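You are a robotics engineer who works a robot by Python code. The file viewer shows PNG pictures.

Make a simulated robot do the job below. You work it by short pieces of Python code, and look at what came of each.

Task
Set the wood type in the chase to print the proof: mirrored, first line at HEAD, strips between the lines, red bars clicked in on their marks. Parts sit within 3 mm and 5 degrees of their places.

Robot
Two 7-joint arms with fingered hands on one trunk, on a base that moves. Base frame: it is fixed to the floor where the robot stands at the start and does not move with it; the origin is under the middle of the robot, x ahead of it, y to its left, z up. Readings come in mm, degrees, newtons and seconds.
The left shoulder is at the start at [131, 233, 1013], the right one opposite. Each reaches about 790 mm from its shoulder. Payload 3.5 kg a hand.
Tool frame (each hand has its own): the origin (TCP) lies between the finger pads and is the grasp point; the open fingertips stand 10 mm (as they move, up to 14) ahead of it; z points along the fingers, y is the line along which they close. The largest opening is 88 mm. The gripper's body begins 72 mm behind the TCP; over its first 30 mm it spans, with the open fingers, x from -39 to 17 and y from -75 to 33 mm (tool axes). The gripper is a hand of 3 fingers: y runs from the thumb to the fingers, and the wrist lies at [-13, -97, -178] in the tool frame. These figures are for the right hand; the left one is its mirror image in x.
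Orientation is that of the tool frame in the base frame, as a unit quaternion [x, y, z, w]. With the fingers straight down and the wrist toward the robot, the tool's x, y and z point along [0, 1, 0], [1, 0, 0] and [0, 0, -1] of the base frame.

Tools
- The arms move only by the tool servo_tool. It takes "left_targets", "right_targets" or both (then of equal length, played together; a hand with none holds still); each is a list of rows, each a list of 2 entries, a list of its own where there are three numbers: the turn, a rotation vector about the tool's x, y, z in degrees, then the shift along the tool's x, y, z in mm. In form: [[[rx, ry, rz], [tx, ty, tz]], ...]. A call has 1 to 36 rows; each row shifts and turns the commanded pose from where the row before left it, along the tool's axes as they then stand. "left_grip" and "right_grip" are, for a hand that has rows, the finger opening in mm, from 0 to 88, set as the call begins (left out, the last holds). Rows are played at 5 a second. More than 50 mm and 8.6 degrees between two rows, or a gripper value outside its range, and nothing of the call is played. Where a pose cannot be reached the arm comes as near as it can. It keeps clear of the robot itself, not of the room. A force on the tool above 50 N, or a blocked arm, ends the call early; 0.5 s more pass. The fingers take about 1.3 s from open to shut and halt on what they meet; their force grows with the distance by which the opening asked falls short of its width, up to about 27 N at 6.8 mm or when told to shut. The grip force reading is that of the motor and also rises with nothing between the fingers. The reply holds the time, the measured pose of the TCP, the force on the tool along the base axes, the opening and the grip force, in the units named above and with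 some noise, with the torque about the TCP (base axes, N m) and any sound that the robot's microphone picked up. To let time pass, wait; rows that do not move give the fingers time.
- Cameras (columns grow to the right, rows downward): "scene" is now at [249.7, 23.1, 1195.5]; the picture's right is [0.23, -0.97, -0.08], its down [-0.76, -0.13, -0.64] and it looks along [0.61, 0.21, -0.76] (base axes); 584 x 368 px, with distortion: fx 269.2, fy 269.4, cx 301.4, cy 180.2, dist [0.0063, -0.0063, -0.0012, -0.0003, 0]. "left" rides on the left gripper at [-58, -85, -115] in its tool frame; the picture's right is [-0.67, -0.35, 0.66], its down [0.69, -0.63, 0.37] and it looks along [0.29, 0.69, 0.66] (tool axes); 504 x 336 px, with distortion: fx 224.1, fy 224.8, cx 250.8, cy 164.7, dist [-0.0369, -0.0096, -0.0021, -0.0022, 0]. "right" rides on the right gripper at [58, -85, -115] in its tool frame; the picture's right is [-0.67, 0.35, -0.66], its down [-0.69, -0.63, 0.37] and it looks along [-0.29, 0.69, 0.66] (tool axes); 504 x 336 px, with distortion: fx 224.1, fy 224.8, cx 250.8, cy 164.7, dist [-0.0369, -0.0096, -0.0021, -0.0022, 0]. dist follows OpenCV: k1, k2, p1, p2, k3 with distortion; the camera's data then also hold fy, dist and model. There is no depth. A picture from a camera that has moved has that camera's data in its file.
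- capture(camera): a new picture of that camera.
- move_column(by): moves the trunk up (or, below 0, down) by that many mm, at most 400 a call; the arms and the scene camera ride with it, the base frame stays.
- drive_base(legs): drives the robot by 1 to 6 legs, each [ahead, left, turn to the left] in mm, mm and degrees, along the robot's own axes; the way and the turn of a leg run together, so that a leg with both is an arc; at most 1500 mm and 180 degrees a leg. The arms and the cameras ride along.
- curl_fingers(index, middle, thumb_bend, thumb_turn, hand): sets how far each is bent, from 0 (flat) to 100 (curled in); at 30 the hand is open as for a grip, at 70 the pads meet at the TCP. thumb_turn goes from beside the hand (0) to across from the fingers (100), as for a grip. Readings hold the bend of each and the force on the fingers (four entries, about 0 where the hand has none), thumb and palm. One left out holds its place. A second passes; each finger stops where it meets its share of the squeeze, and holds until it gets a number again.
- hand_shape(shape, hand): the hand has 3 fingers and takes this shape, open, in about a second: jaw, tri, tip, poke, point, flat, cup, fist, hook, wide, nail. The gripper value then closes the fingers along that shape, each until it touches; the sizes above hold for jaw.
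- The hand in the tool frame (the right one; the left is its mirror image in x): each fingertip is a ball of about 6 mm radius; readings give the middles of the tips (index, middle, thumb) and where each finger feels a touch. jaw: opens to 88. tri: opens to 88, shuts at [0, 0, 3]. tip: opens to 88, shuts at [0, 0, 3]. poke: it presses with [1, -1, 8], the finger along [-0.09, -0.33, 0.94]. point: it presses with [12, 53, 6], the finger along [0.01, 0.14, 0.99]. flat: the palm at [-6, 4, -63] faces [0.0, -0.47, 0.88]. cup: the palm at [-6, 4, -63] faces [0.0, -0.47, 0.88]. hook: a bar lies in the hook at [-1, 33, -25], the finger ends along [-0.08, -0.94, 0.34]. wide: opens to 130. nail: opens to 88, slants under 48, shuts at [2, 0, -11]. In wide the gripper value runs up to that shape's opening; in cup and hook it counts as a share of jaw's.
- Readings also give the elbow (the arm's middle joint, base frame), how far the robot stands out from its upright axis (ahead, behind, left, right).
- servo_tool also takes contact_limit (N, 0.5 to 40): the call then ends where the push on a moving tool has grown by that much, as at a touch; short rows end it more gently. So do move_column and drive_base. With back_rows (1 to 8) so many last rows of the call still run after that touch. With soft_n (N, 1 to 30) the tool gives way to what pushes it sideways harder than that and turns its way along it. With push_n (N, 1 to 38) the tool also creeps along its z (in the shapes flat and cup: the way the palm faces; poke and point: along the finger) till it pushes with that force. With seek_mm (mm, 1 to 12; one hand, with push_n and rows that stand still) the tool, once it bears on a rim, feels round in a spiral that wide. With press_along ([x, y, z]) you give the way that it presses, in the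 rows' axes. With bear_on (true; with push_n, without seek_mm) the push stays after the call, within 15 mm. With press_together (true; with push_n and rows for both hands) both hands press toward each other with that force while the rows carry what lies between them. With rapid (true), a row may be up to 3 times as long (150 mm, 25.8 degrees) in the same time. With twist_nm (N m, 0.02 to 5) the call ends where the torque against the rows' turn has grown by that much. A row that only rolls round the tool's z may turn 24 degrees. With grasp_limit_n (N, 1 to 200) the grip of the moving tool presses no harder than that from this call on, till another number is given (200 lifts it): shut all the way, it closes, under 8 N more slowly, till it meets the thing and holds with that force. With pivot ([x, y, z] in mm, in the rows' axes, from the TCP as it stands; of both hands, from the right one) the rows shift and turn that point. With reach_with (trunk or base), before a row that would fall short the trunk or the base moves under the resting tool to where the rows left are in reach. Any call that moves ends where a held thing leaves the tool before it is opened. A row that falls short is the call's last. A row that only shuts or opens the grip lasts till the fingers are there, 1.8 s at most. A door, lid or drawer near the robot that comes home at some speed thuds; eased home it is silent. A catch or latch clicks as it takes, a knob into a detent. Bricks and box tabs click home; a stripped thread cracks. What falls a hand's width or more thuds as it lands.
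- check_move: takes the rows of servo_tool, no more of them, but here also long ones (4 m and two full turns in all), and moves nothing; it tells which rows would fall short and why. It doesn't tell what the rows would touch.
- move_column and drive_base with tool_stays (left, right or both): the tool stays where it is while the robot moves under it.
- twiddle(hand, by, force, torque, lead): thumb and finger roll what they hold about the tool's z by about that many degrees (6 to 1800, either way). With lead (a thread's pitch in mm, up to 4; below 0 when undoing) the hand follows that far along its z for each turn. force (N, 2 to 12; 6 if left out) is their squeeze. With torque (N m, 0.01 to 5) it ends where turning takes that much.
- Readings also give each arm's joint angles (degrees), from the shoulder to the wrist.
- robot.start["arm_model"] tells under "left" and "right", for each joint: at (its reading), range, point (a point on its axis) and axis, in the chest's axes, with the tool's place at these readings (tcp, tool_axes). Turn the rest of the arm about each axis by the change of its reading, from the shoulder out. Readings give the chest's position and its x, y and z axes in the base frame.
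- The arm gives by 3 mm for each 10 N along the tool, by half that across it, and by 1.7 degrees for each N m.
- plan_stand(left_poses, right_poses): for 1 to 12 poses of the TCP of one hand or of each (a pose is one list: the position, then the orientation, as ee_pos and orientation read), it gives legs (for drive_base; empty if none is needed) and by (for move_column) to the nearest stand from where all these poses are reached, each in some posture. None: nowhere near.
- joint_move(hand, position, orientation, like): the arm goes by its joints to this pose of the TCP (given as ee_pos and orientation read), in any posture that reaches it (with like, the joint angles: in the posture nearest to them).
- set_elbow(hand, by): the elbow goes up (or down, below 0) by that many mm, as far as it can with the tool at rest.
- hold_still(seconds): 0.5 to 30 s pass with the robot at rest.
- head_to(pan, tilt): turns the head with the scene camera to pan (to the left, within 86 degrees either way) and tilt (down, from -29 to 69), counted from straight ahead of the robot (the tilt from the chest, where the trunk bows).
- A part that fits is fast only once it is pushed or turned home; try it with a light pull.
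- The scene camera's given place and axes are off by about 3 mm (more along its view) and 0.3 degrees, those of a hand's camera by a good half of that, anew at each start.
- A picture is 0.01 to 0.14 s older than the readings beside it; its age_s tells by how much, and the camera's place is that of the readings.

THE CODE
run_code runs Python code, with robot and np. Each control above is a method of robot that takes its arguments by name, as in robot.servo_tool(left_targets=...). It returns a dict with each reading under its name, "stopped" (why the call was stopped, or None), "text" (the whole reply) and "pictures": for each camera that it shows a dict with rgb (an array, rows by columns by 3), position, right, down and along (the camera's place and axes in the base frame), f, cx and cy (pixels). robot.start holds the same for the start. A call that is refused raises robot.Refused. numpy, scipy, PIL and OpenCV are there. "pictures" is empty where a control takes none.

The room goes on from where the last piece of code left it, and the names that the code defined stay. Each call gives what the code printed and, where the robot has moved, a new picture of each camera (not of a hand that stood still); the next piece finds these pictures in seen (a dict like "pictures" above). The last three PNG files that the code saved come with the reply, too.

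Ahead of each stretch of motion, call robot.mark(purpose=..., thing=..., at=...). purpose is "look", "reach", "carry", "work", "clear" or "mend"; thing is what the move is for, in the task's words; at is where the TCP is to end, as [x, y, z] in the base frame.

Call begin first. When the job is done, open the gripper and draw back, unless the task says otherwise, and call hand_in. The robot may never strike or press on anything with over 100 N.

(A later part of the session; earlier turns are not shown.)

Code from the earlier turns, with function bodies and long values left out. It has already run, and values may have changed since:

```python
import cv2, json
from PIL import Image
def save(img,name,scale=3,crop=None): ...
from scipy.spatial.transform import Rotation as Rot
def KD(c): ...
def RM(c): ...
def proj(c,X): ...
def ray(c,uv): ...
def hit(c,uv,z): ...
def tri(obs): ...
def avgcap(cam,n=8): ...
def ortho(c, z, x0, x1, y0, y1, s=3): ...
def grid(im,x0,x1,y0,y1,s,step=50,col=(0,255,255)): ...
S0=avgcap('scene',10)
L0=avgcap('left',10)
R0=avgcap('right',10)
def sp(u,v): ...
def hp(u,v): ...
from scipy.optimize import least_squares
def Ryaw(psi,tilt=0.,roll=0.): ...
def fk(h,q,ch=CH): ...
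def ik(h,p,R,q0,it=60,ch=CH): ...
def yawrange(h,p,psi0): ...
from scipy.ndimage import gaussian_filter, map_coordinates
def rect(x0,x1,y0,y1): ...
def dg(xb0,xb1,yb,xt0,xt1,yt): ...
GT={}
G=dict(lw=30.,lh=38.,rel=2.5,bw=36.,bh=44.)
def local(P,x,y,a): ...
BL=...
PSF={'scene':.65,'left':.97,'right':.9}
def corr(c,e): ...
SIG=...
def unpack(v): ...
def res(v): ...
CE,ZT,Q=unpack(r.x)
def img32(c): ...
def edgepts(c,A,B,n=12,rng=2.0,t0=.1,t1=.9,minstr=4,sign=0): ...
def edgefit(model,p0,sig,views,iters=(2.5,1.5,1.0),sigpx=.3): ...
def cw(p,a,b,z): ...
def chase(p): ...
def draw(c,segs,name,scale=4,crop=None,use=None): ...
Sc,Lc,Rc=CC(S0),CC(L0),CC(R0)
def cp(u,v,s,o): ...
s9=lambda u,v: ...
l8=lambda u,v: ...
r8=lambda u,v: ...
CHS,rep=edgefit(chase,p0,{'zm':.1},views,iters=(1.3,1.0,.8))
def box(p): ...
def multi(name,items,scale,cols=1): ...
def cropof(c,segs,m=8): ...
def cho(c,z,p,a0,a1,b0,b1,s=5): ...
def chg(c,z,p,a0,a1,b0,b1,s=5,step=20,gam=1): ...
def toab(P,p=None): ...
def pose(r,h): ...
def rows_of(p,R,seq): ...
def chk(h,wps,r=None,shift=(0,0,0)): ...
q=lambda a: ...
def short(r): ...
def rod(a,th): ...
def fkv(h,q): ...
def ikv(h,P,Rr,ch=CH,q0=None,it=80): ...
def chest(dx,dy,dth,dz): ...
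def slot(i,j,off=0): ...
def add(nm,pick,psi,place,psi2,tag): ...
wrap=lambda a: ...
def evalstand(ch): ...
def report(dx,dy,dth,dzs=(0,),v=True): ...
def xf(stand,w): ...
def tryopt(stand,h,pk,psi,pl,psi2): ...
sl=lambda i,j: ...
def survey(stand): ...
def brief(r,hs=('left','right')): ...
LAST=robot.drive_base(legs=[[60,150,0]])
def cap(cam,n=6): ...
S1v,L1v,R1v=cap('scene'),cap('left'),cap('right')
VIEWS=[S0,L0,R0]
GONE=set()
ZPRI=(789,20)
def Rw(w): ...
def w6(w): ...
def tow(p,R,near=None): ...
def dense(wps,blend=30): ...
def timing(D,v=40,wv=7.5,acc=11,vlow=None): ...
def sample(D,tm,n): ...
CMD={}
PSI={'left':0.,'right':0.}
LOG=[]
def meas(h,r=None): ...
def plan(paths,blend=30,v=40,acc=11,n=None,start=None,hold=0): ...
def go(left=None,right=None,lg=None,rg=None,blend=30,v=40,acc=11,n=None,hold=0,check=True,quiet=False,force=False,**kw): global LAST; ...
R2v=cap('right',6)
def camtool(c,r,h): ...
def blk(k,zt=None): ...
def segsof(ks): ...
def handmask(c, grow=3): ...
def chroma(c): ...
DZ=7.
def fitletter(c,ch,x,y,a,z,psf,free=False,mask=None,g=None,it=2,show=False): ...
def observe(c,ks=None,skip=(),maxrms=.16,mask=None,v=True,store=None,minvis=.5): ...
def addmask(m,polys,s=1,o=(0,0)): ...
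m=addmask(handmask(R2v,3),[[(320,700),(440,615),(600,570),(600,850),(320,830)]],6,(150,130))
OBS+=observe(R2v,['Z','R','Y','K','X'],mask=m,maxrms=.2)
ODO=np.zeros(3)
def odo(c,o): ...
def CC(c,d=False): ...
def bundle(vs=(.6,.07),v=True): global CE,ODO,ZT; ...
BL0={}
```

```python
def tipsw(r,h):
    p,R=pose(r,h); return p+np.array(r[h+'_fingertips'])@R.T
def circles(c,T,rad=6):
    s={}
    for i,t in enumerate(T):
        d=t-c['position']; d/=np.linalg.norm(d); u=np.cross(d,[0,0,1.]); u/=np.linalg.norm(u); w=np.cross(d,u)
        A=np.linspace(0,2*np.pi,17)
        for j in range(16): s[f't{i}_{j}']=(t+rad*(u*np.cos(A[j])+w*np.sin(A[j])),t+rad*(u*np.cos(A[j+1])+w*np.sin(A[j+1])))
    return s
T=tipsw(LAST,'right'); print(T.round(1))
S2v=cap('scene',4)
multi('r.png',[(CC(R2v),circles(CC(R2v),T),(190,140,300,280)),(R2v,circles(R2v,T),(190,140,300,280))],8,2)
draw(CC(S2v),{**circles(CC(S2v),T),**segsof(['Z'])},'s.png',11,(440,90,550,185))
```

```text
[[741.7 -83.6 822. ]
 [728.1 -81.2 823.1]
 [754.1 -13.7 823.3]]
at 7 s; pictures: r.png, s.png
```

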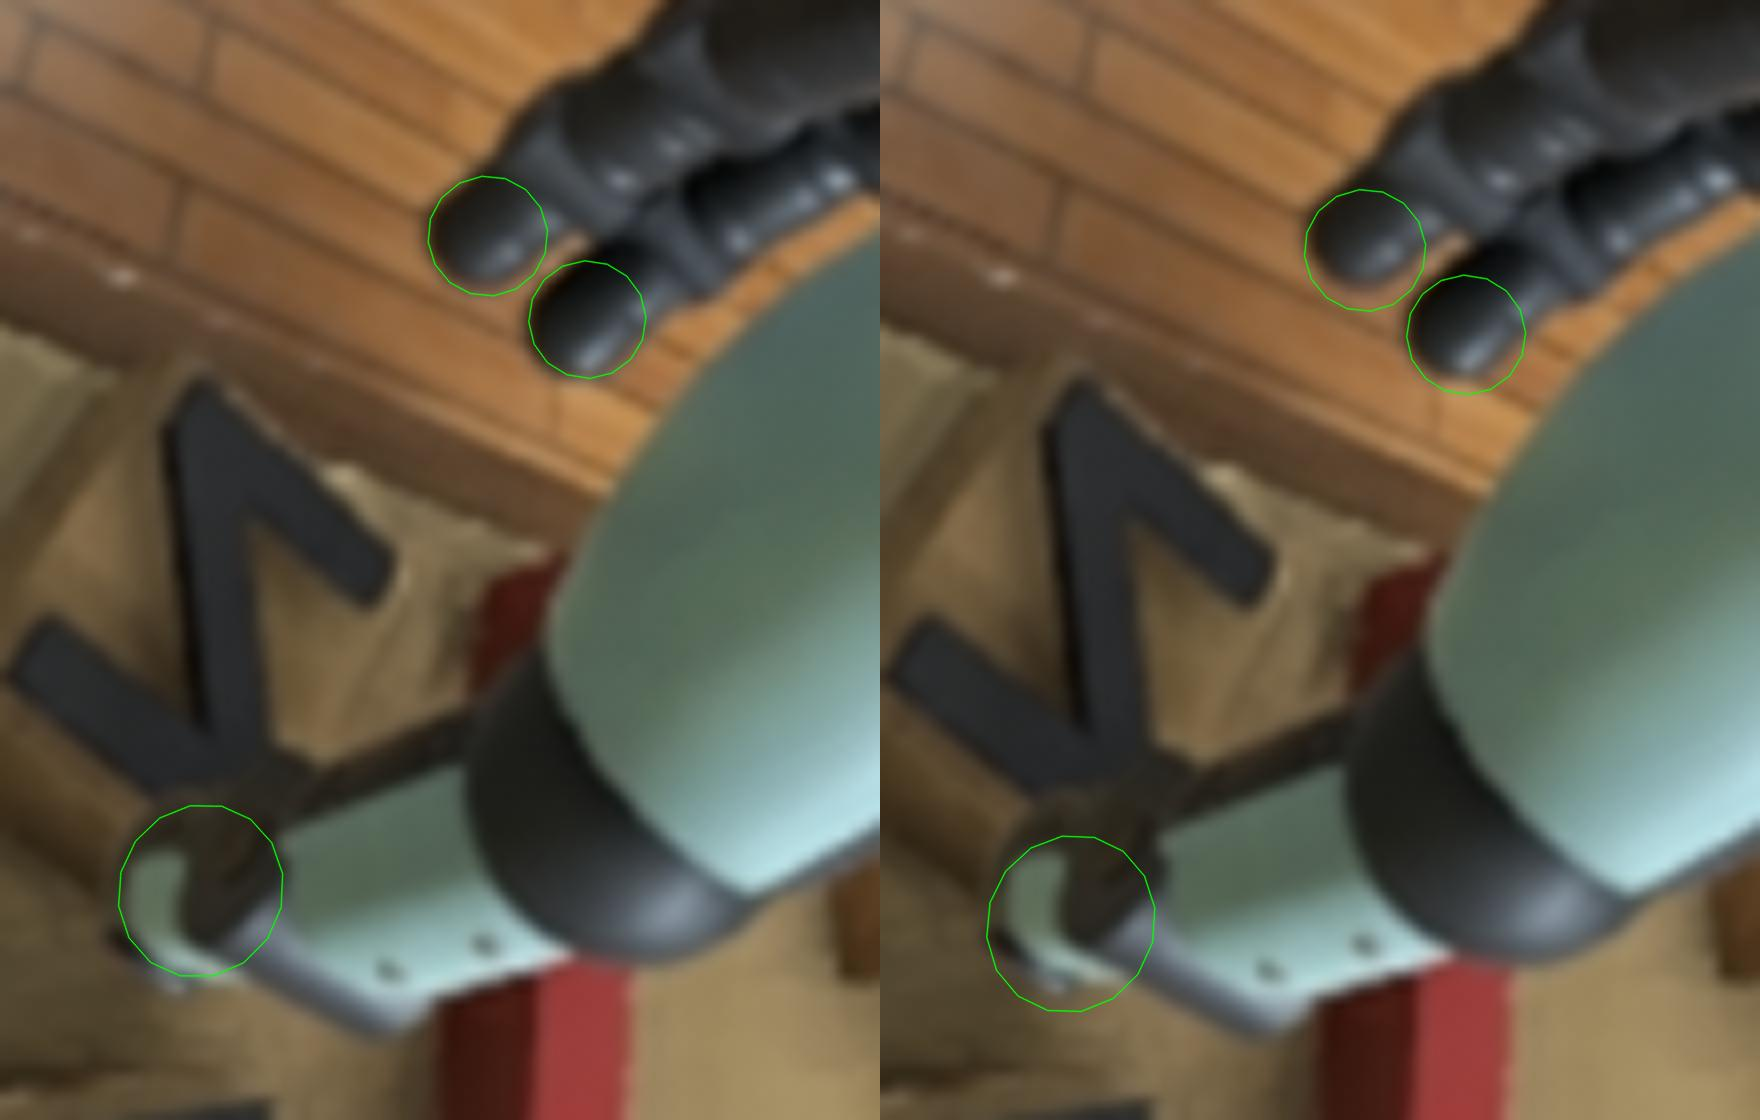

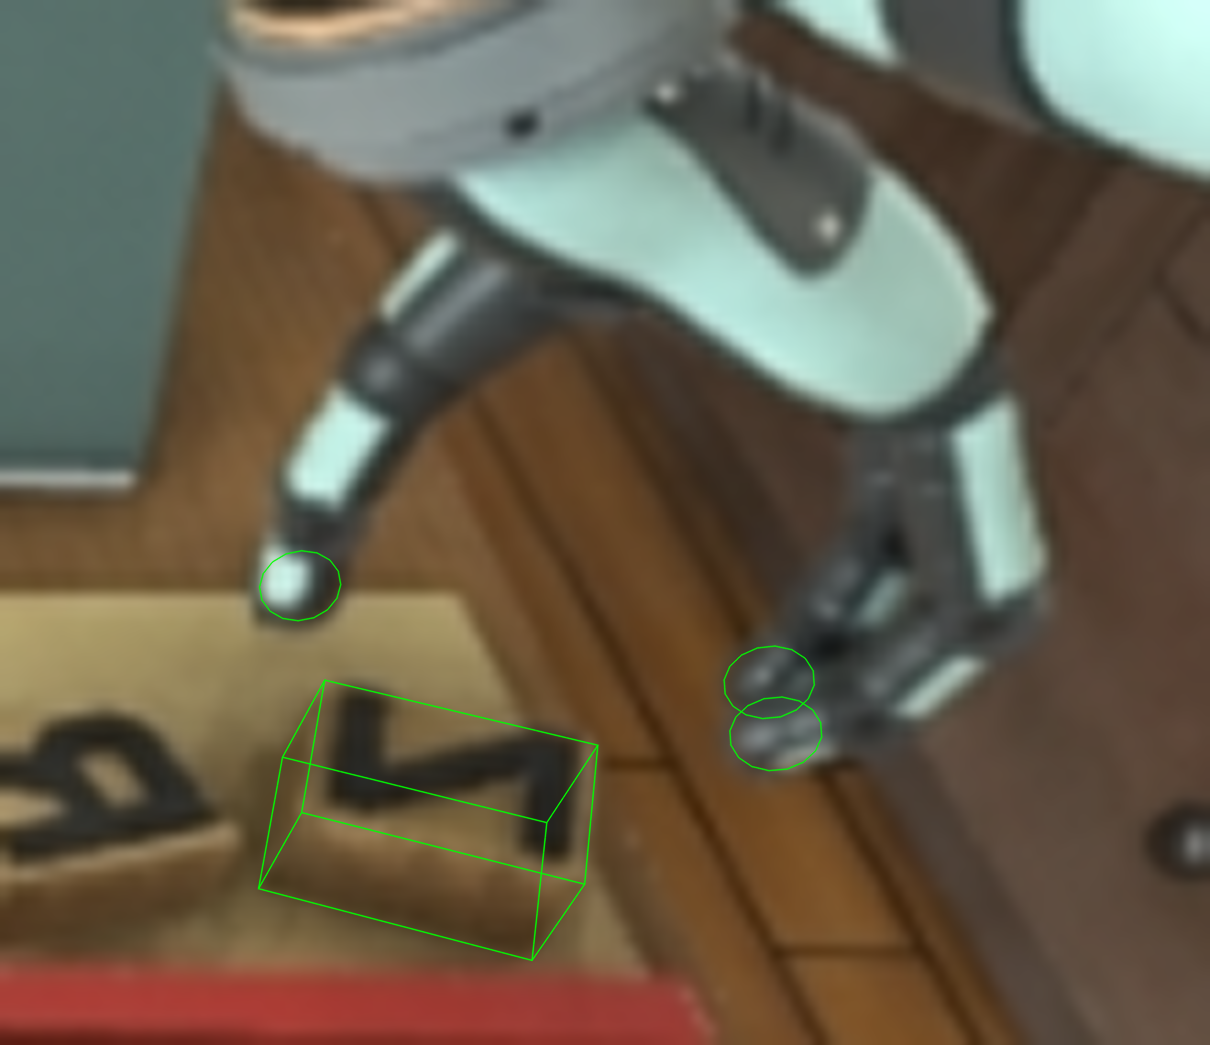

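```python
MM={'right':np.array([[-0.6701,0.3483,-0.6555],[-0.6855,-0.6291,0.3665],[-0.2847,0.6948,0.6604]])}
u,s_,vt=np.linalg.svd(MM['right']); MM['right']=u@vt
MM['left']=np.diag([1,-1,-1.])@MM['right']@np.diag([-1,1,1.]); MM['left']=np.diag([-1,1,1.])@MM['right']@np.diag([-1,1,1.])
print(MM['left'].round(4))
MOUNT={'left':np.array([-57.8,-85,-115.3]),'right':np.array([57.8,-85,-115.3])}
def campose(c,h):
    R=RM(c).T@MM[h]; return c['position']-R@MOUNT[h],R
DIFF=[]
def sync(h,c=None,v=True):
    c=c or robot.capture(camera=h)['pictures'][h]
    w=tow(*campose(c,h),near=PSI[h]); e=meas(h); DIFF.append((h,w-e))
    if v: print('sync',h,w.round(2),'cam-ee',(w-e).round(2),'cam-cmd',(w-CMD[h]).round(2))
    CMD[h]=w; return w
sync('right',R2v)
x,y,a=BL['Z']; GZ=ZT-8
r=go(right=[(x,y,ZT+14,a),(x,y,GZ,a)],rg=52,blend=8,v=20,acc=6)
sync('right')
```

```text
[[-0.6701 -0.3483  0.6555]
 [ 0.6855 -0.6291  0.3665]
 [ 0.2847  0.6949  0.6604]]
sync right [ 7.4533e+02 -4.8850e+01  8.2552e+02 -1.0342e+02 -2.0000e-01 -2.2000e-01] cam-ee [ 0.13  0.25 -0.48  0.02  0.06 -0.02] cam-cmd [-0.37 -2.31  1.31 -0.16 -0.2  -0.22]
t 8.1 stopped: None
  right [742.3 -48.3 787.9] psi -103.44 tilt [-0.1   0.13] F [0.0, -0.1, -0.6] gap 53.7 gf 0.1 ff [0.0, 0.0, 0.0, 0.0, 0.0, 0.0] tips [[4.8, 31.5, 3.9], [-8.3, 32.9, 2.5], [-0.1, -32.4, 2.9]] q [111.8, 27.2, -103.4, 39.3, -135.9, 128.1, -90.5]
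   rows 5 meas-cmd [-1.19 -0.45  1.28  0.18 -0.1   0.13]
sync right [ 7.4271e+02 -4.8040e+01  7.8814e+02 -1.0353e+02 -1.1000e-01  2.2000e-01] cam-ee [ 0.41  0.26  0.24 -0.09 -0.01  0.1 ] cam-cmd [-0.78 -0.19  1.52  0.1  -0.11  0.22]
at 8 s; pictures: scene, right
```

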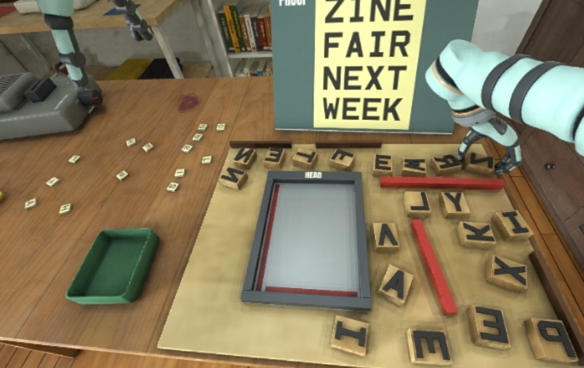

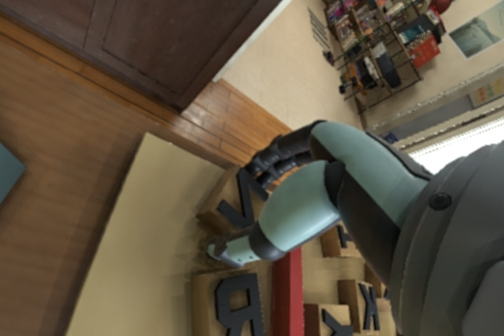

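```python
np.set_printoptions(suppress=True)
Z0=[[0,0,0],[0,0,0]]
def grip(h,g,n=1,lim=None,quiet=False,**kw):
    global LAST
    if lim: kw['grasp_limit_n']=lim
    LAST=robot.servo_tool(**{h+'_targets':[Z0]*n,h+'_grip':g},**kw); LOG.append((dict(CMD),LAST))
    if not quiet: brief(LAST,[h])
    return LAST
r=grip('right',0,lim=10); print(r['text'])
sync('right')
```

```text
t 9.2 stopped: None
  right [742.3 -48.3 787.8] psi -103.44 tilt [-0.1   0.13] F [-0.9, 1.5, 0.1] gap 39.7 gf 9.8 ff [3.2, 1.8, 0.0, 0.0, 5.0, 0.0] tips [[4.8, 25.1, 2.8], [-9.3, 25.2, 2.8], [0.2, -27.9, 2.0]] q [111.8, 27.2, -103.4, 39.3, -135.9, 128.1, -90.5]
  >> left_mean force: [0.0, -0.26, -0.01]
  >> right_mean force: [0.16, 0.05, -0.26]
  >> right_touch: [[5.2, 20.2, 3.4], [-8.8, 20.2, 3.0], [-0.1, -24.5, 2.4]]
time: 9.2
left_ee_pos: [541.4, 441.6, 1082.2]
left_orientation: [0.708, 0.706, 0.0, 0.0]
left_ft_force: [0.3, -0.2, -0.4]
left_mean force: [0.0, -0.26, -0.01]
left_torque: [-0.01, 0.04, 0.0]
left_finger_gap: 87.7
left_grasp_force: 0.1
left_shape: jaw
left_bend: [30.0, 30.0, 30.0, 97.0]
left_finger forces: [0.0, 0.0, 0.1, 0.1, 0.0, 0.1]
left_fingertips: [[-4.6, 49.0, 1.6], [8.8, 50.3, 3.0], [-0.2, -50.1, 0.7]]
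left_joint angles: [101.7, 95.6, -34.5, 116.8, 136.5, -120.7, 91.1]
left_elbow: [300.2, 651.0, 1107.9]
right_ee_pos: [742.3, -48.3, 787.8]
right_orientation: [0.993, -0.117, 0.001, 0.001]
right_ft_force: [-0.9, 1.5, 0.1]
right_mean force: [0.16, 0.05, -0.26]
right_torque: [0.04, 0.04, -0.03]
right_finger_gap: 39.7
right_grasp_force: 9.8
right_shape: jaw
right_bend: [53.0, 53.0, 52.0, 100.0]
right_finger forces: [3.2, 1.8, 0.0, 0.0, 5.0, 0.0]
right_fingertips: [[4.8, 25.1, 2.8], [-9.3, 25.2, 2.8], [0.2, -27.9, 2.0]]
right_touch: [[5.2, 20.2, 3.4], [-8.8, 20.2, 3.0], [-0.1, -24.5, 2.4]]
right_joint angles: [111.8, 27.2, -103.4, 39.3, -135.9, 128.1, -90.5]
right_elbow: [493.2, -74.0, 1026.0]
right joints allow a turn about the tool's z of: [10.0, -130.0]
trunk travel left (down, up): [-100.0, 355.0]
robot x, y, heading: [63.9, 151.0, -0.2]
stands out: [782.0, 256.0, 569.0, 304.0]
chest position: [133.4, 151.4, 1008.1]
chest axes: [[0.9446, -0.0023, -0.3283], [0.0021, 1.0, -0.0011], [0.3283, 0.0003, 0.9446]]
head pan, tilt: [14.3, 31.5]
sync right [ 742.78  -48.03  788.05 -103.54   -0.11    0.22] cam-ee [ 0.48  0.27  0.25 -0.1  -0.01  0.09] cam-cmd [ 0.07  0.01 -0.09 -0.01 -0.   -0.01]
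at 9 s; pictures: scene, right
```

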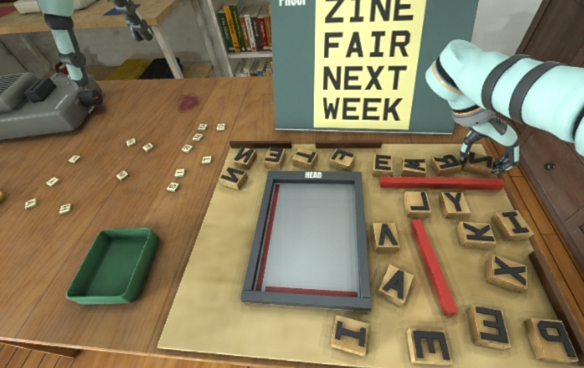

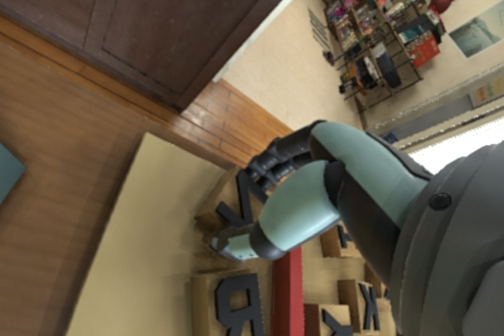

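```python
R3v=cap('right',6); S3v=cap('scene',4)
def rescale(P,dz=5.6):  # old frame guess -> new frame, through the start scene picture
    return hit(CC(S0),proj(Sc,np.array([P],float)),P[2]+dz)[0]
o=rescale([CHS['x'],CHS['y'],786.4]); CHold=dict(CHS)
p0=dict(CHS); p0.update(x=o[0],y=o[1],zt=792,zb=779,W=159.5,L=217,m1a=148,m1b=155.5,m2a=206,m2b=214,zm=772)
def chasefit(extra=[],p0=None,iters=(1.3,1.0,.8)):
    views=[(CC(S0,1),['ihT','ihB','irT','ilT','ifT',('ohT',.05,.35),('ohT',.65,.95),'olT','m1a','m2a']),(CC(L0,1),['ihB','olT','orT','ofT','ohT','m1a','m2a','m2b']),(CC(R0,1),[('ihB',.1,.9),('irT',.05,.7),('ohT',.05,.35)]),
    (CC(S1v,1),['ihT','ihB','irT','ilT','ifT',('ohT',.05,.35),('ohT',.65,.95),'olT','m1a','m2a']),(CC(L1v,1),['ihB','ilT','olT','ohT','m1a']),(CC(R1v,1),['ihB','irT','ifT','m1a','m2a','olT'])]+extra
    return edgefit(chase,p0,{'zm':.1},views,iters=iters)
CHS,rep=chasefit(p0=p0); print({k:round(float(v),2) for k,v in CHS.items()});print(rep)
draw(CC(S1v,1),chase(CHS),'s.png',8,(235,160,385,320))
draw(CC(R3v,1),segsof(['Z','R']),'r.png',8,(170,130,330,300))
```

```text
{'x': 654.93, 'y': 185.18, 'yaw': 8.44, 'W': 159.57, 'L': 217.31, 'zt': 792.29, 'zb': 779.23, 'ws': 13.65, 'wh': 21.35, 'wf': 14.12, 'zm': 772.0, 'm1a': 148.25, 'm1b': 155.5, 'm2a': 205.71, 'm2b': 214.18}
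['0:ihT n11 +0.17/0.34', '0:ihB n11 +0.00/0.03', '0:irT n13 -0.04/0.08', '0:ilT n14 -0.10/0.08', '0:ifT n14 -0.10/0.21', '0:ohT n4 +0.05/0.08', '0:ohT n3 -0.00/0.05', '0:olT n16 +0.01/0.07', '0:m1a n14 +0.11/0.07', '0:m2a n12 -0.10/0.11', '1:ihB n12 -0.01/0.08', '1:olT n16 +0.01/0.14', '1:orT n16 -0.10/0.28', '1:ofT n15 -0.02/0.30', '1:ohT n12 +0.00/0.30', '1:m1a n16 -0.00/0.11', '1:m2a n15 +0.18/0.09', '1:m2b n15 -0.00/0.08', '2:ihB n15 -0.10/0.06', '2:irT n15 +0.14/0.21', '2:ohT n6 -0.05/0.11', '3:ihT n8 +0.47/0.16', '3:ihB n12 +0.15/0.08', '3:irT n3 -0.74/0.05', '3:ilT n16 -0.29/0.07', '3:ifT n16 +0.10/0.20', '3:ohT n5 -0.00/0.17', '3:ohT n5 +0.00/0.10', '3:olT n16 -0.09/0.08', '3:m1a n16 +0.00/0.11', '3:m2a n14 -0.10/0.15', '4:ihB n15 -0.01/0.07', '4:ilT n14 +0.53/0.10', '4:olT n6 -0.17/0.57', '4:ohT n12 -0.09/0.20', '4:m1a n14 -0.12/0.07', '5:ihB n16 -0.11/0.08', '5:irT n16 +0.04/0.20', '5:ifT n4 -0.14/0.05', '5:m1a n7 +0.10/0.04', '5:m2a n6 -0.12/0.00', '5:olT n5 +0.01/0.04']
at 9 s; pictures: s.png, r.png
```

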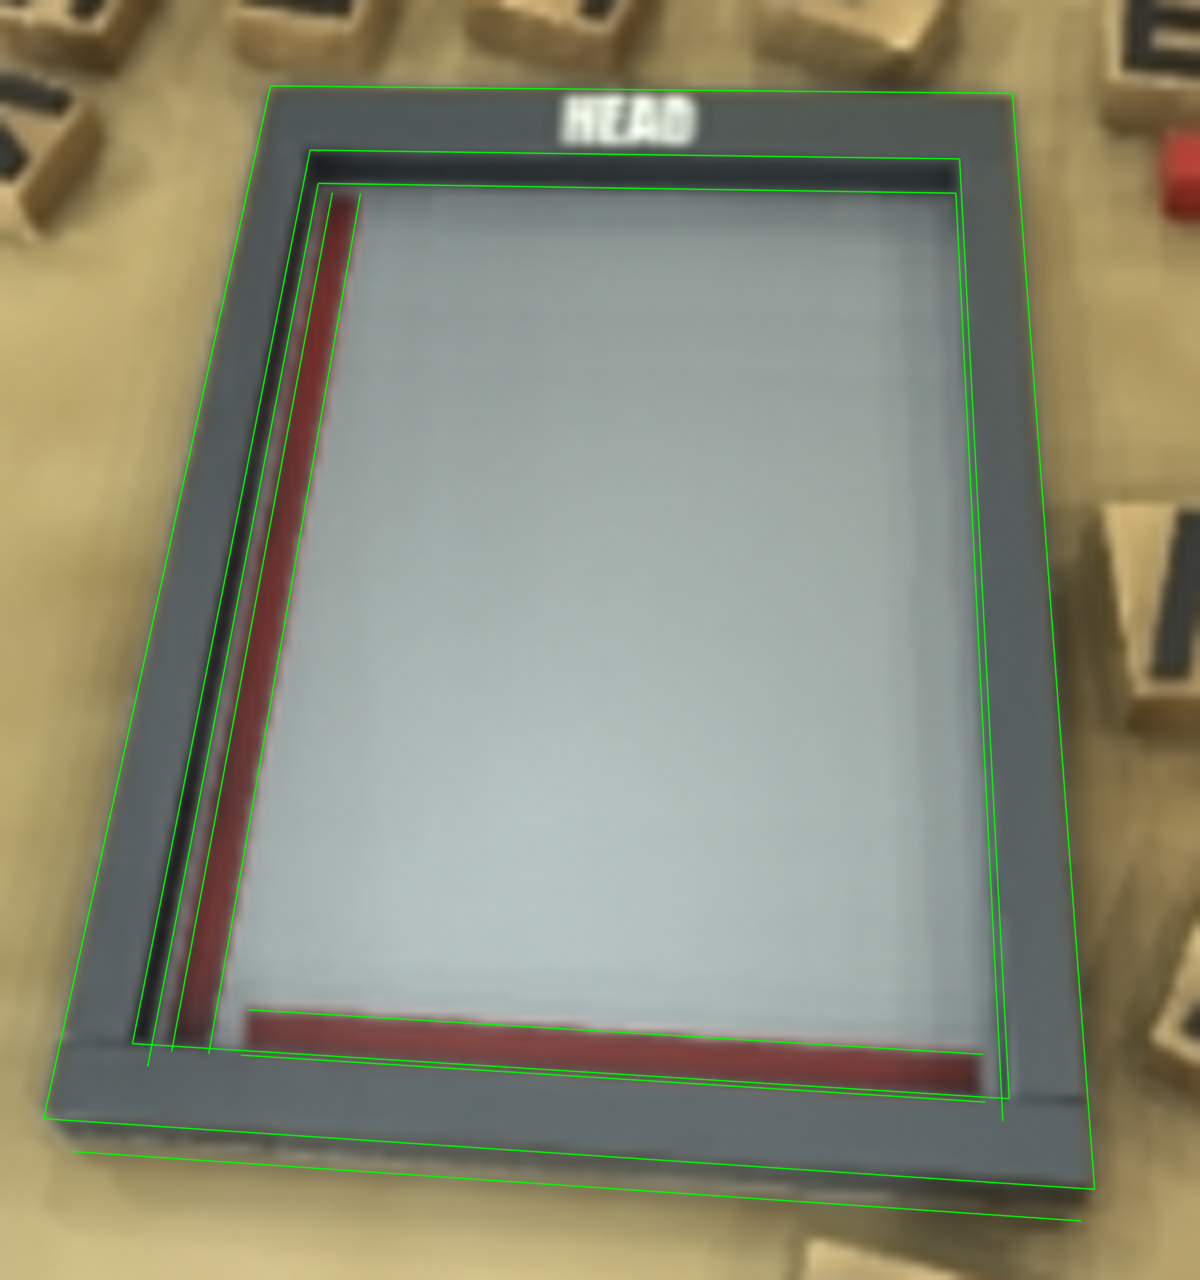

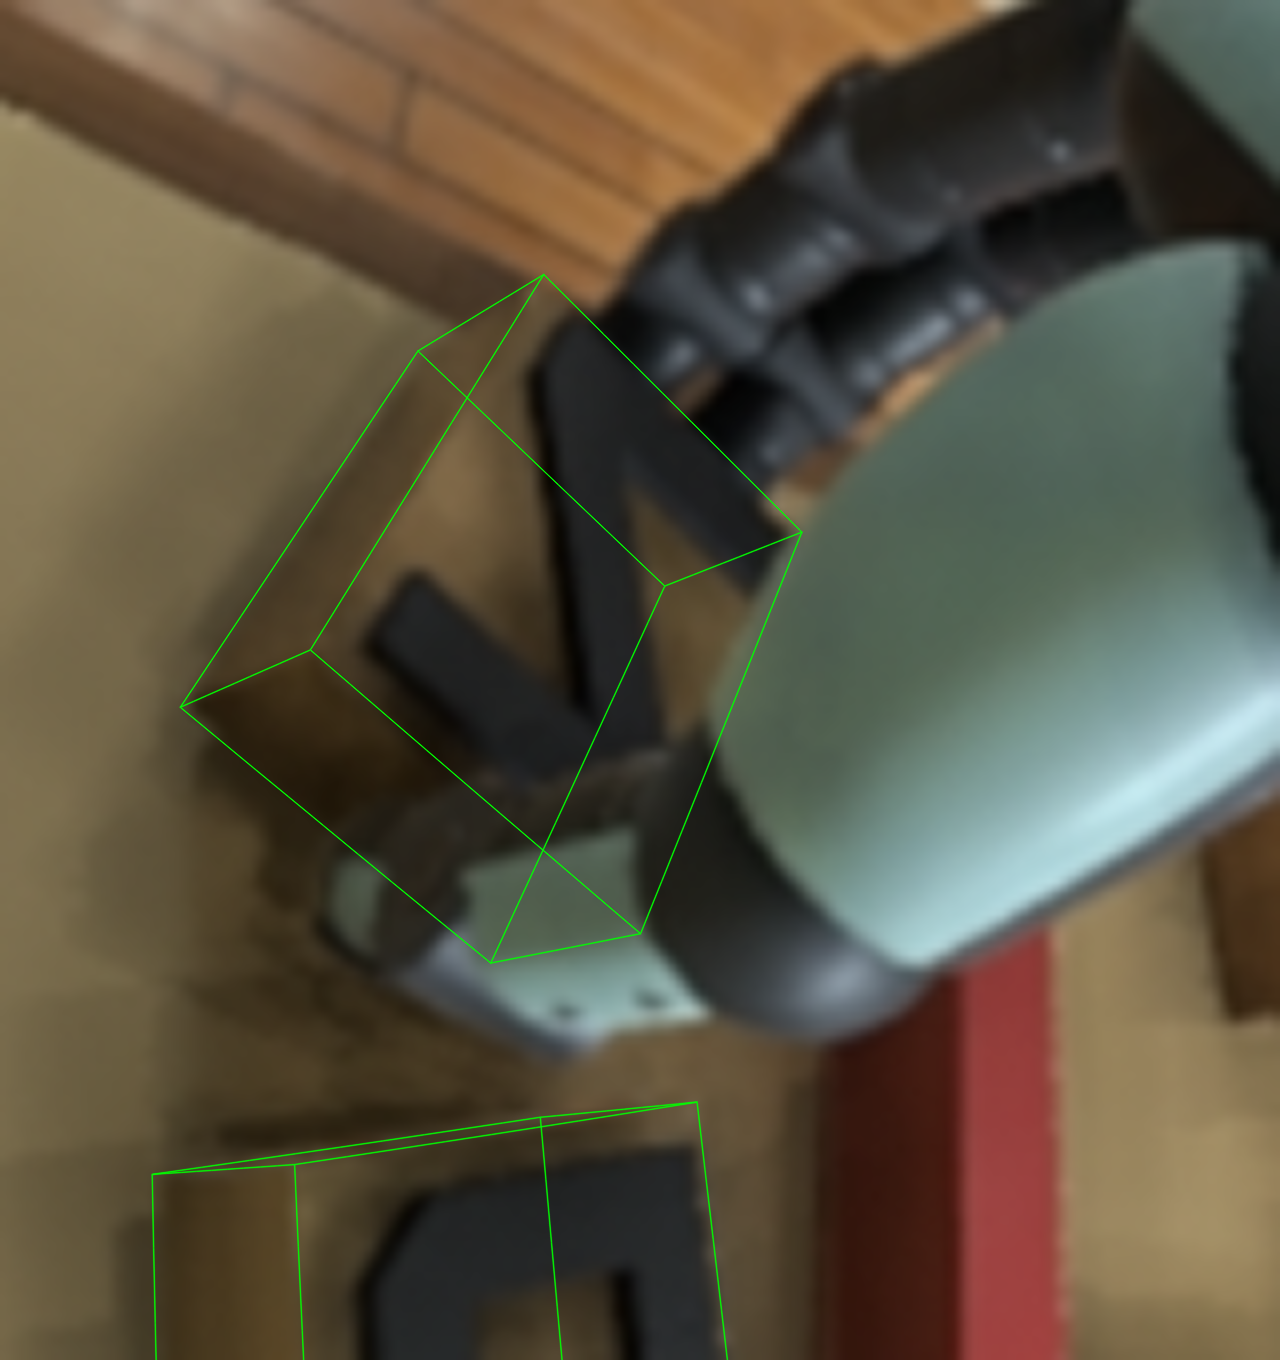

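```python
YAW=CHS['yaw']
def tcp_for(a,b,z,psi,off=(0,-1.5)):
    P=cw(CHS,a,b,z); R=Ryaw(psi); P=P-R[:,0]*off[0]-R[:,1]*off[1]
    return (P[0],P[1],z,psi)
w=CMD['right'].copy()
tgt=tcp_for(18+2.5,22+20,813,YAW,(.7,-1.5))
robot.mark(purpose='carry',thing='wood type Z',at=[tgt[0],tgt[1],795])
GONE.add('Z')
r=go(right=[(w[0],w[1],842,w[3]),(tgt[0],tgt[1],842,YAW),tgt],blend=28)
sync('right')
```

```text
t 14.5 stopped: None
  right [613.7 200.8 813.3] psi 8.28 tilt [0.15 0.17] F [0.5, -0.2, -0.8] gap 37.5 gf 10.1 ff [6.0, 3.5, 0.0, 0.1, 9.5, 0.0] tips [[5.2, 24.1, 3.5], [-8.8, 23.5, 2.7], [0.1, -28.1, 2.7]] q [116.2, 34.9, -90.5, 102.7, -145.7, 85.8, -111.2]
  >> right_touch: [[6.0, 19.8, 4.0], [-8.6, 20.7, 3.2], [0.4, -24.0, 3.2]]
   rows 20 meas-cmd [ 1.73  1.98  0.3  -0.17  0.15  0.17]
sync right [613.95 199.45 813.83   8.31   0.18   0.2 ] cam-ee [ 0.25 -1.35  0.53  0.04  0.03  0.03] cam-cmd [ 1.99  0.63  0.83 -0.13  0.18  0.2 ]
at 14 s; pictures: scene, right
```

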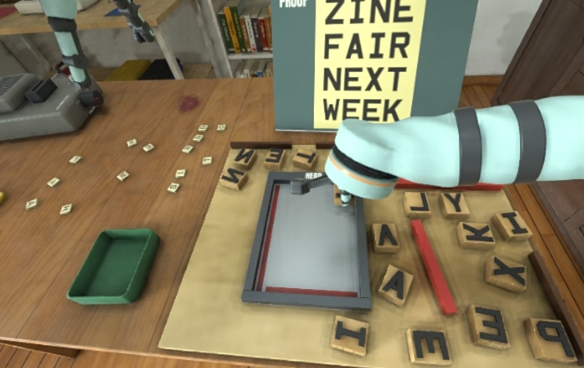

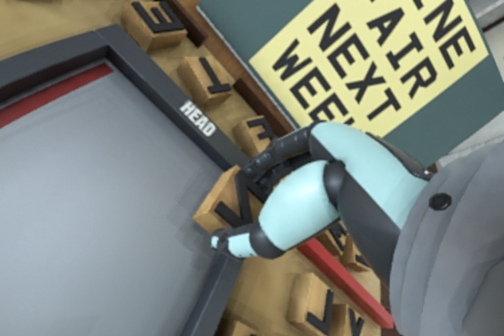

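```python
R4v=cap('right',6); S4v=cap('scene',4)
OBS+=observe(R4v,['E1','T','L']); VIEWS.append(R4v); bundle()
CHS,rep=chasefit([(CC(R4v,1),[('ihB',.35,.95),('ihT',.35,.95),('ilT',.03,.3),('m1a',.03,.3),('irT',.3,.45),('orT',.35,.5),('ohT',.4,.95)])],p0=CHS); print({k:round(float(v),2) for k,v in CHS.items()});print(rep[-8:])
YAW=CHS['yaw']
def heldbox(h,off=(0,-1.5),dz=6.6,w=None,L=44,wd=36,H=20,da=0):
    w=CMD[h] if w is None else w; R=Rw(w); P=w[:3]+R[:,0]*off[0]+R[:,1]*off[1]
    return dict(x=P[0],y=P[1],yaw=w[3]+da,L=L,w=wd,zt=P[2]+dz-3,zb=P[2]+dz-3-H)
hb=box(heldbox('right',(.7,-2)))
draw(CC(R4v,1),{**chase(CHS),**hb},'r.png',5,(0,10,330,336))
draw(CC(S4v,1),{**chase(CHS),**hb},'s.png',16,(315,175,385,230))
```

```text
E1:[1.5, 0.7, 0.4] 0.07 | T:[1.5, 0.2, -0.5] 0.07 | L:[1.1, -1.0, -0.3] 0.05 | 
{'scene': [-2.47, -1.78, 2.16, 0.16, 0.12, 0.06], 'left': [1.17, -0.41, -1.95, -0.06, 0.16, 0.01], 'right': [-0.37, 1.36, -2.67, -0.01, 0.02, 0.01]} ZT 794.98 +-1.31 odo [-0.62 -0.21  0.  ] xy sd [0.59 0.55] rms 0.27
view d [('l', [-0.04, -0.05, -0.34, -0.02, 0.03, -0.01]), ('r', [0.01, 0.11, -0.03, -0.0, -0.02, -0.02]), ('s', [-0.09, -0.01, -0.14, -0.0, -0.0, -0.01]), ('l', [0.32, -0.04, 0.17, -0.0, 0.02, 0.01]), ('r', [0.28, -0.12, -0.0, 0.03, 0.02, 0.03]), ('r', [-0.07, 0.09, -0.28, -0.02, 0.02, 0.0]), ('r', [-0.31, 0.22, 0.1, -0.01, -0.01, -0.0])]
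{'x': 655.2, 'y': 185.37, 'yaw': 8.45, 'W': 159.87, 'L': 217.11, 'zt': 791.98, 'zb': 779.48, 'ws': 13.61, 'wh': 21.88, 'wf': 14.31, 'zm': 772.0, 'm1a': 147.78, 'm1b': 155.5, 'm2a': 205.68, 'm2b': 214.17}
['5:olT n5 +0.22/0.08', '6:ihB n16 -0.09/0.09', '6:ihT n16 +0.18/0.19', '6:ilT n16 -0.41/0.27', '6:m1a n16 +0.18/0.09', '6:irT n10 -0.63/0.08', '6:orT n12 +0.22/0.20', '6:ohT n11 -0.13/0.21']
at 14 s; pictures: r.png, s.png
```

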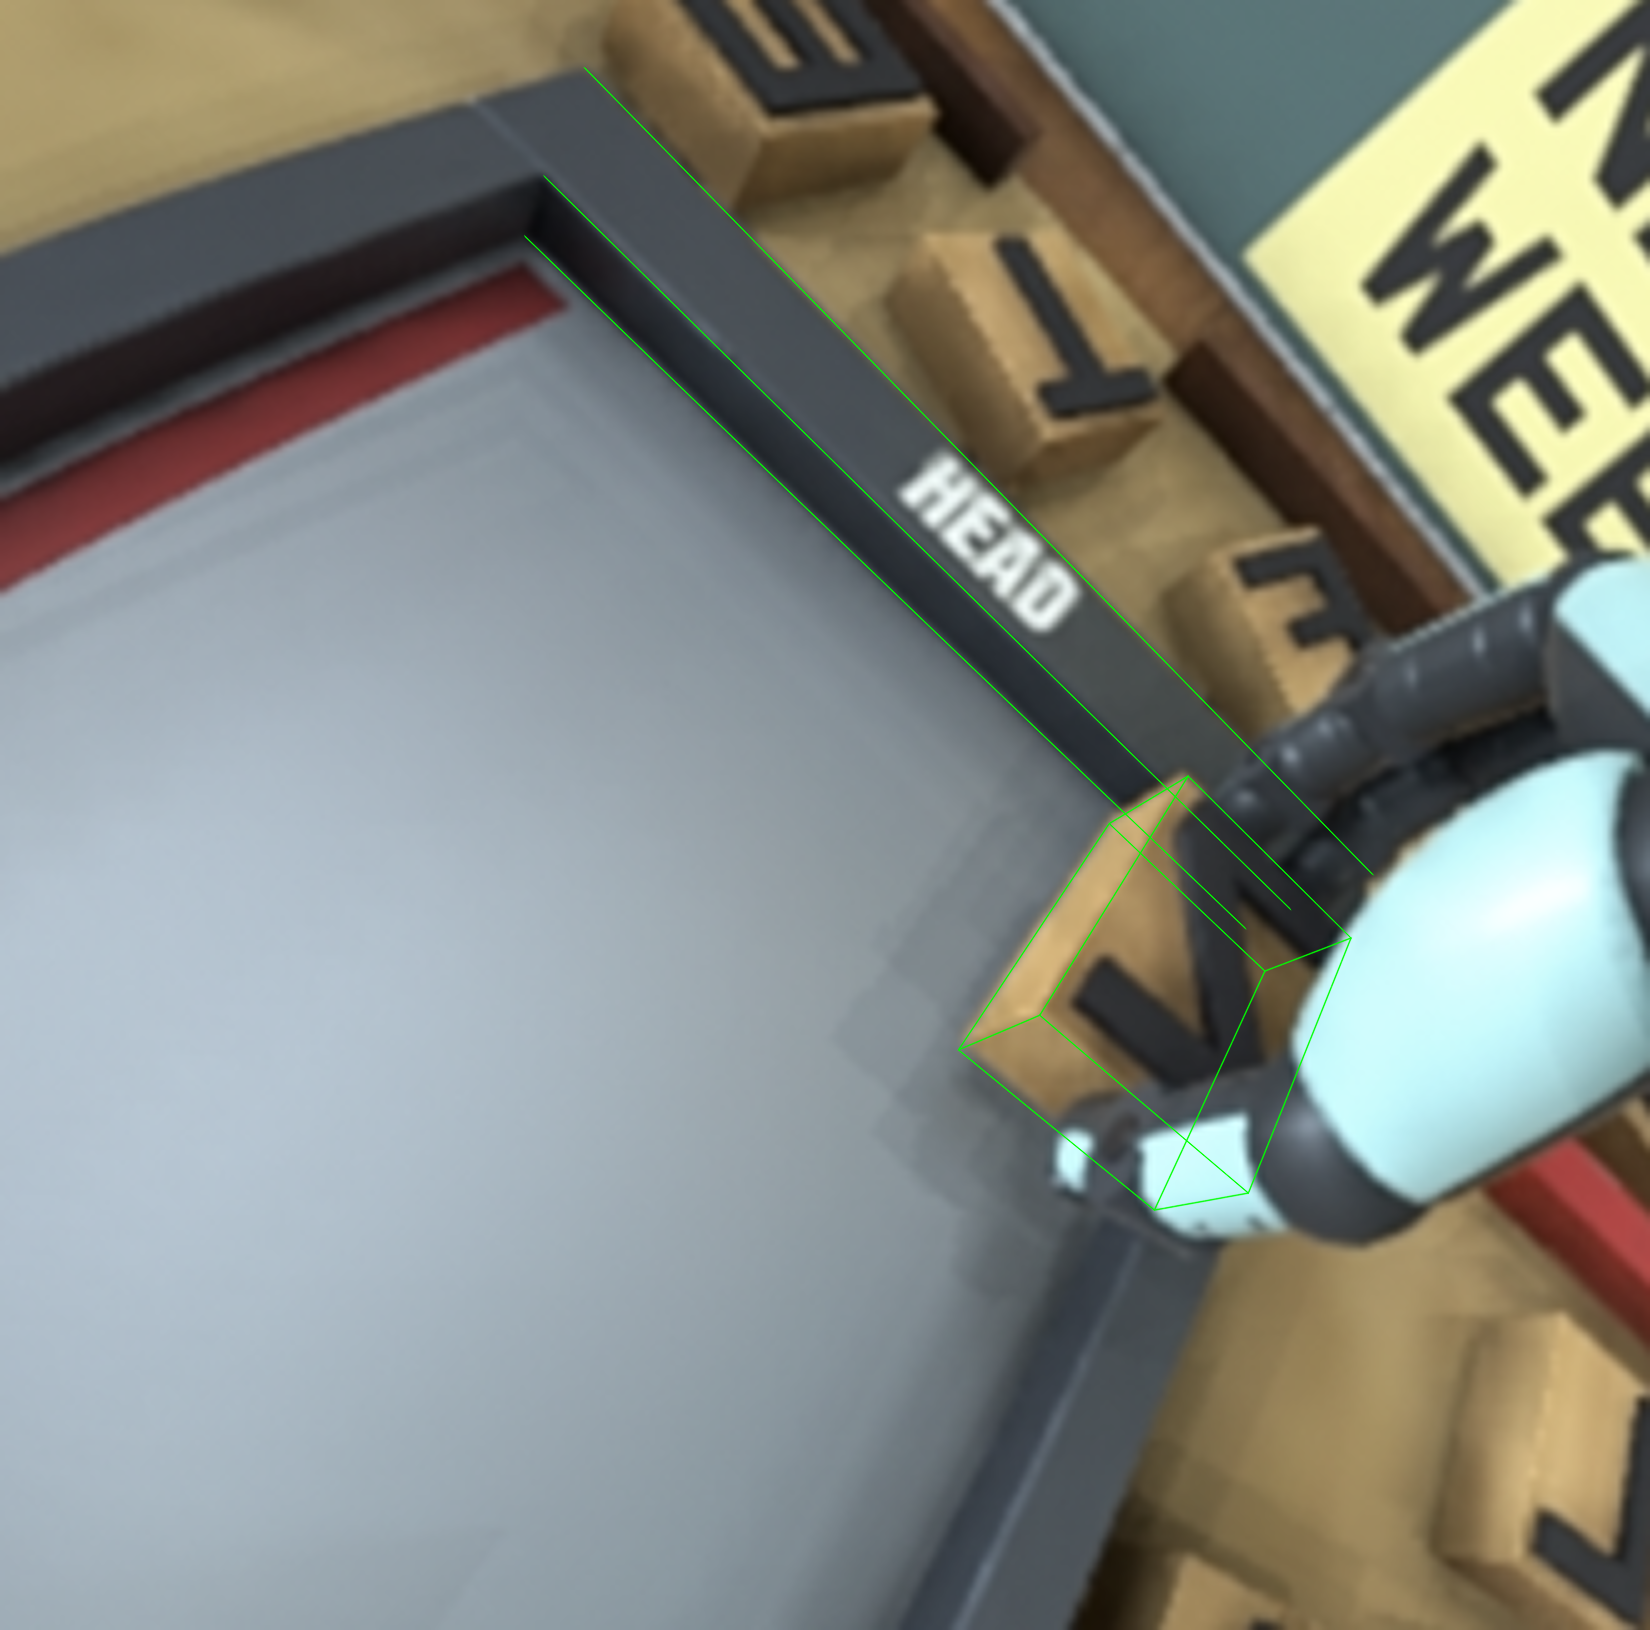

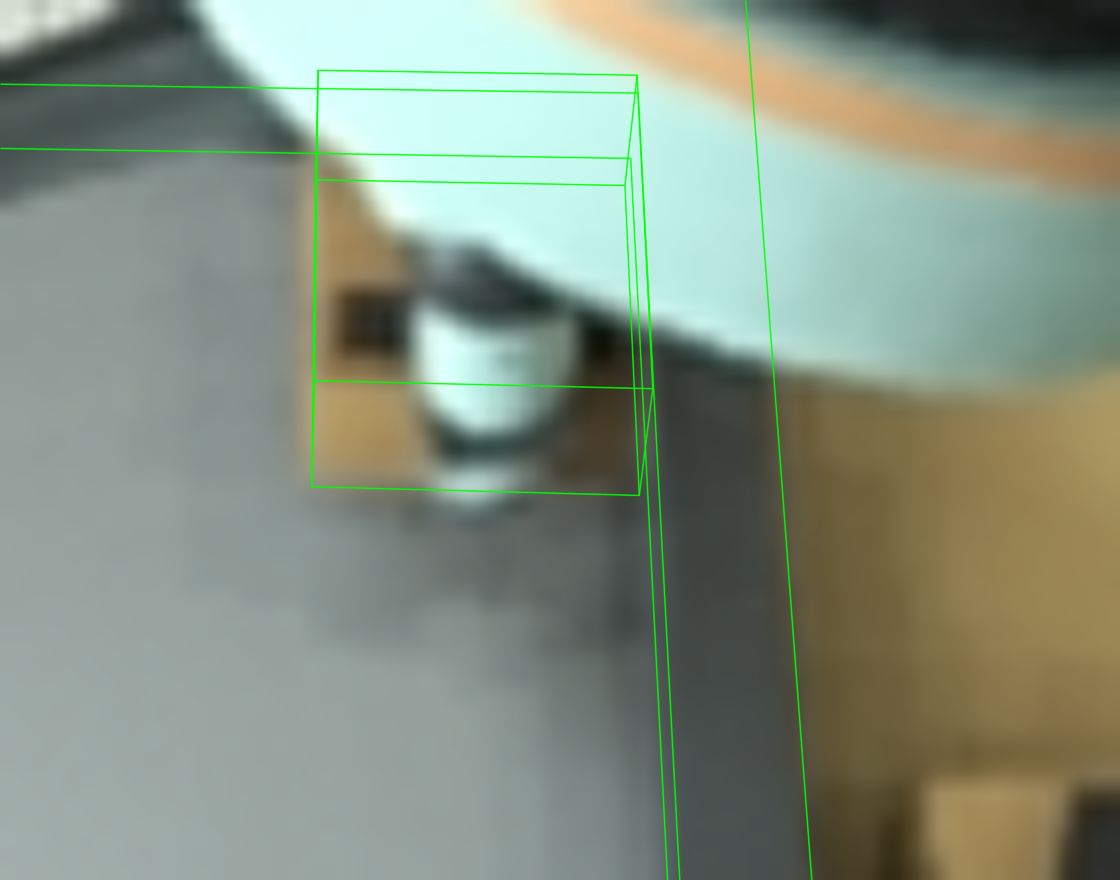

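```python
def draw(c,segs,name,scale=4,crop=None,use=None,gam=1):
    a=c['rgb']; crop=crop or (0,0,a.shape[1],a.shape[0])
    a=cv2.resize(a[crop[1]:crop[3],crop[0]:crop[2]],None,fx=scale,fy=scale,interpolation=cv2.INTER_CUBIC)
    if gam!=1: a=(255*(a/255.)**gam).astype(np.uint8)
    for k,(A,B) in segs.items():
        if use and k not in use: continue
        uv=(proj(c,A+(B-A)*np.linspace(0,1,20)[:,None])-crop[:2]+.5)*scale-.5; uv=uv[np.abs(uv).max(1)<5000]
        if len(uv)>1: cv2.polylines(a,[np.round(uv*16).astype(np.int32)],False,(0,255,0),1,cv2.LINE_AA,4)
    Image.fromarray(a).save(name)
def steps(h,ws,g=None,hold=0,quiet=False,**kw):
    """explicit rows: one pose a row"""
    global LAST
    S=CMD[h]; rows=rows_of(S[:3],Rw(S),[(w6(w)[:3],Rw(w6(w))) for w in ws])+[Z0]*hold
    if g is not None: kw[h+'_grip']=g
    LAST=robot.servo_tool(**{h+'_targets':rows},**kw); CMD[h]=w6(ws[-1]); PSI[h]=CMD[h][3]; LOG.append((dict(CMD),LAST))
    if not quiet: brief(LAST,[h])
    return LAST
def lin(a,b,n): return list(np.linspace(w6(a),w6(b),n+1)[1:])
OFF=(1.1,-2)
A1=tcp_for(18+2.0,42,798.5,YAW,OFF); A2=tcp_for(18+2.0,42,791.5,YAW,OFF)
r=steps('right',lin(CMD['right'],A1,4)+lin(A1,A2,9),contact_limit=3)
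print(r['text'][:200]); w=sync('right'); print(toab(w))
```

```text
t 17.5 stopped: stopped in row 13 (right hand): the force on the tool changed by as much as was asked; the commanded pose now lies on the row's line, as far along as the tool got
  right [612.3 198.8 793.7] psi 8.27 tilt [-0.1   0.24] F [-0.4, 0.0, -0.3] gap 37.7 gf 10.2 ff [6.3, 3.6, 0.1, 0.0, 9.7, 0.0] tips [[4.7, 23.7, 3.1], [-8.6, 24.1, 2.9], [0.1, -28.1, 2.7]] q [113.8, 34.3, -90.8, 102.9, -148.9, 85.9, -110.0]
  >> right_touch: [[5.3, 19.2, 2.6], [-8.2, 19.8, 2.8], [-0.2, -24.2, 3.0]]
time: 17.5
left_ee_pos: [541.3, 441.6, 1082.2]
left_orientation: [0.708, 0.706, 0.0, 0.0]
left_ft_force: [0.3, -0.8, -0.5]
left_torque: [0.0, -0.02, 0.02]
left_finger_gap: 87.7
left_grasp_force: 0.1
l
sync right [612.48 198.41 795.52   8.31  -0.05   0.25] cam-ee [ 0.18 -0.39  1.82  0.04  0.05  0.02] cam-cmd [-0.37  0.23  4.02 -0.14 -0.05  0.25]
[19.17971818 40.33196889]
at 17 s; pictures: scene, right
```

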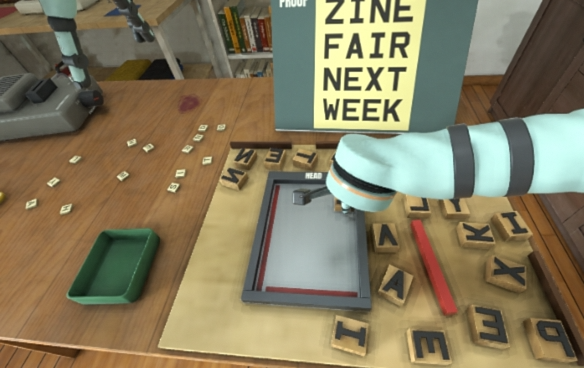

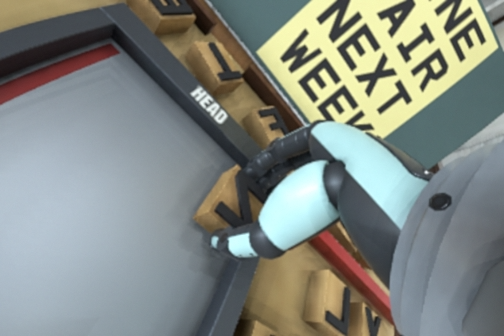

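```python
print(robot.capture(camera='right')['text'])
A1=tcp_for(18+1.2,42,794.6,YAW,OFF); A2=tcp_for(18-2.5,42,794.6,YAW,OFF)
r=steps('right',[A1]+lin(A1,A2,6),contact_limit=2.5)
w=sync('right'); print(toab(w),toab(LAST['right_ee_pos']))
```

```text
taken
t 18.5 stopped: stopped in row 2 (right hand): the force on the tool changed by as much as was asked; the commanded pose now lies on the row's line, as far along as the tool got
  right [612.5 198.4 793.4] psi 8.76 tilt [-0.15 -0.17] F [-0.1, -0.8, 1.8] gap 37.8 gf 10.0 ff [6.4, 3.4, 0.0, 0.1, 9.9, 0.0] tips [[4.7, 23.7, 3.1], [-8.6, 24.1, 2.9], [0.1, -28.1, 2.7]] q [113.9, 34.2, -91.0, 102.7, -148.8, 85.8, -110.5]
  >> right_touch: [[5.4, 20.2, 3.3], [-8.1, 20.1, 3.3], [0.1, -24.3, 2.6]]
sync right [612.61 197.71 794.56   8.67  -0.04  -0.29] cam-ee [ 0.11 -0.69  1.16 -0.09  0.11 -0.11] cam-cmd [-0.9   3.98 -0.04  0.22 -0.04 -0.29]
[18.46850346 40.30414548] [19.16557584 40.3164671 ]
at 18 s; pictures: scene
```

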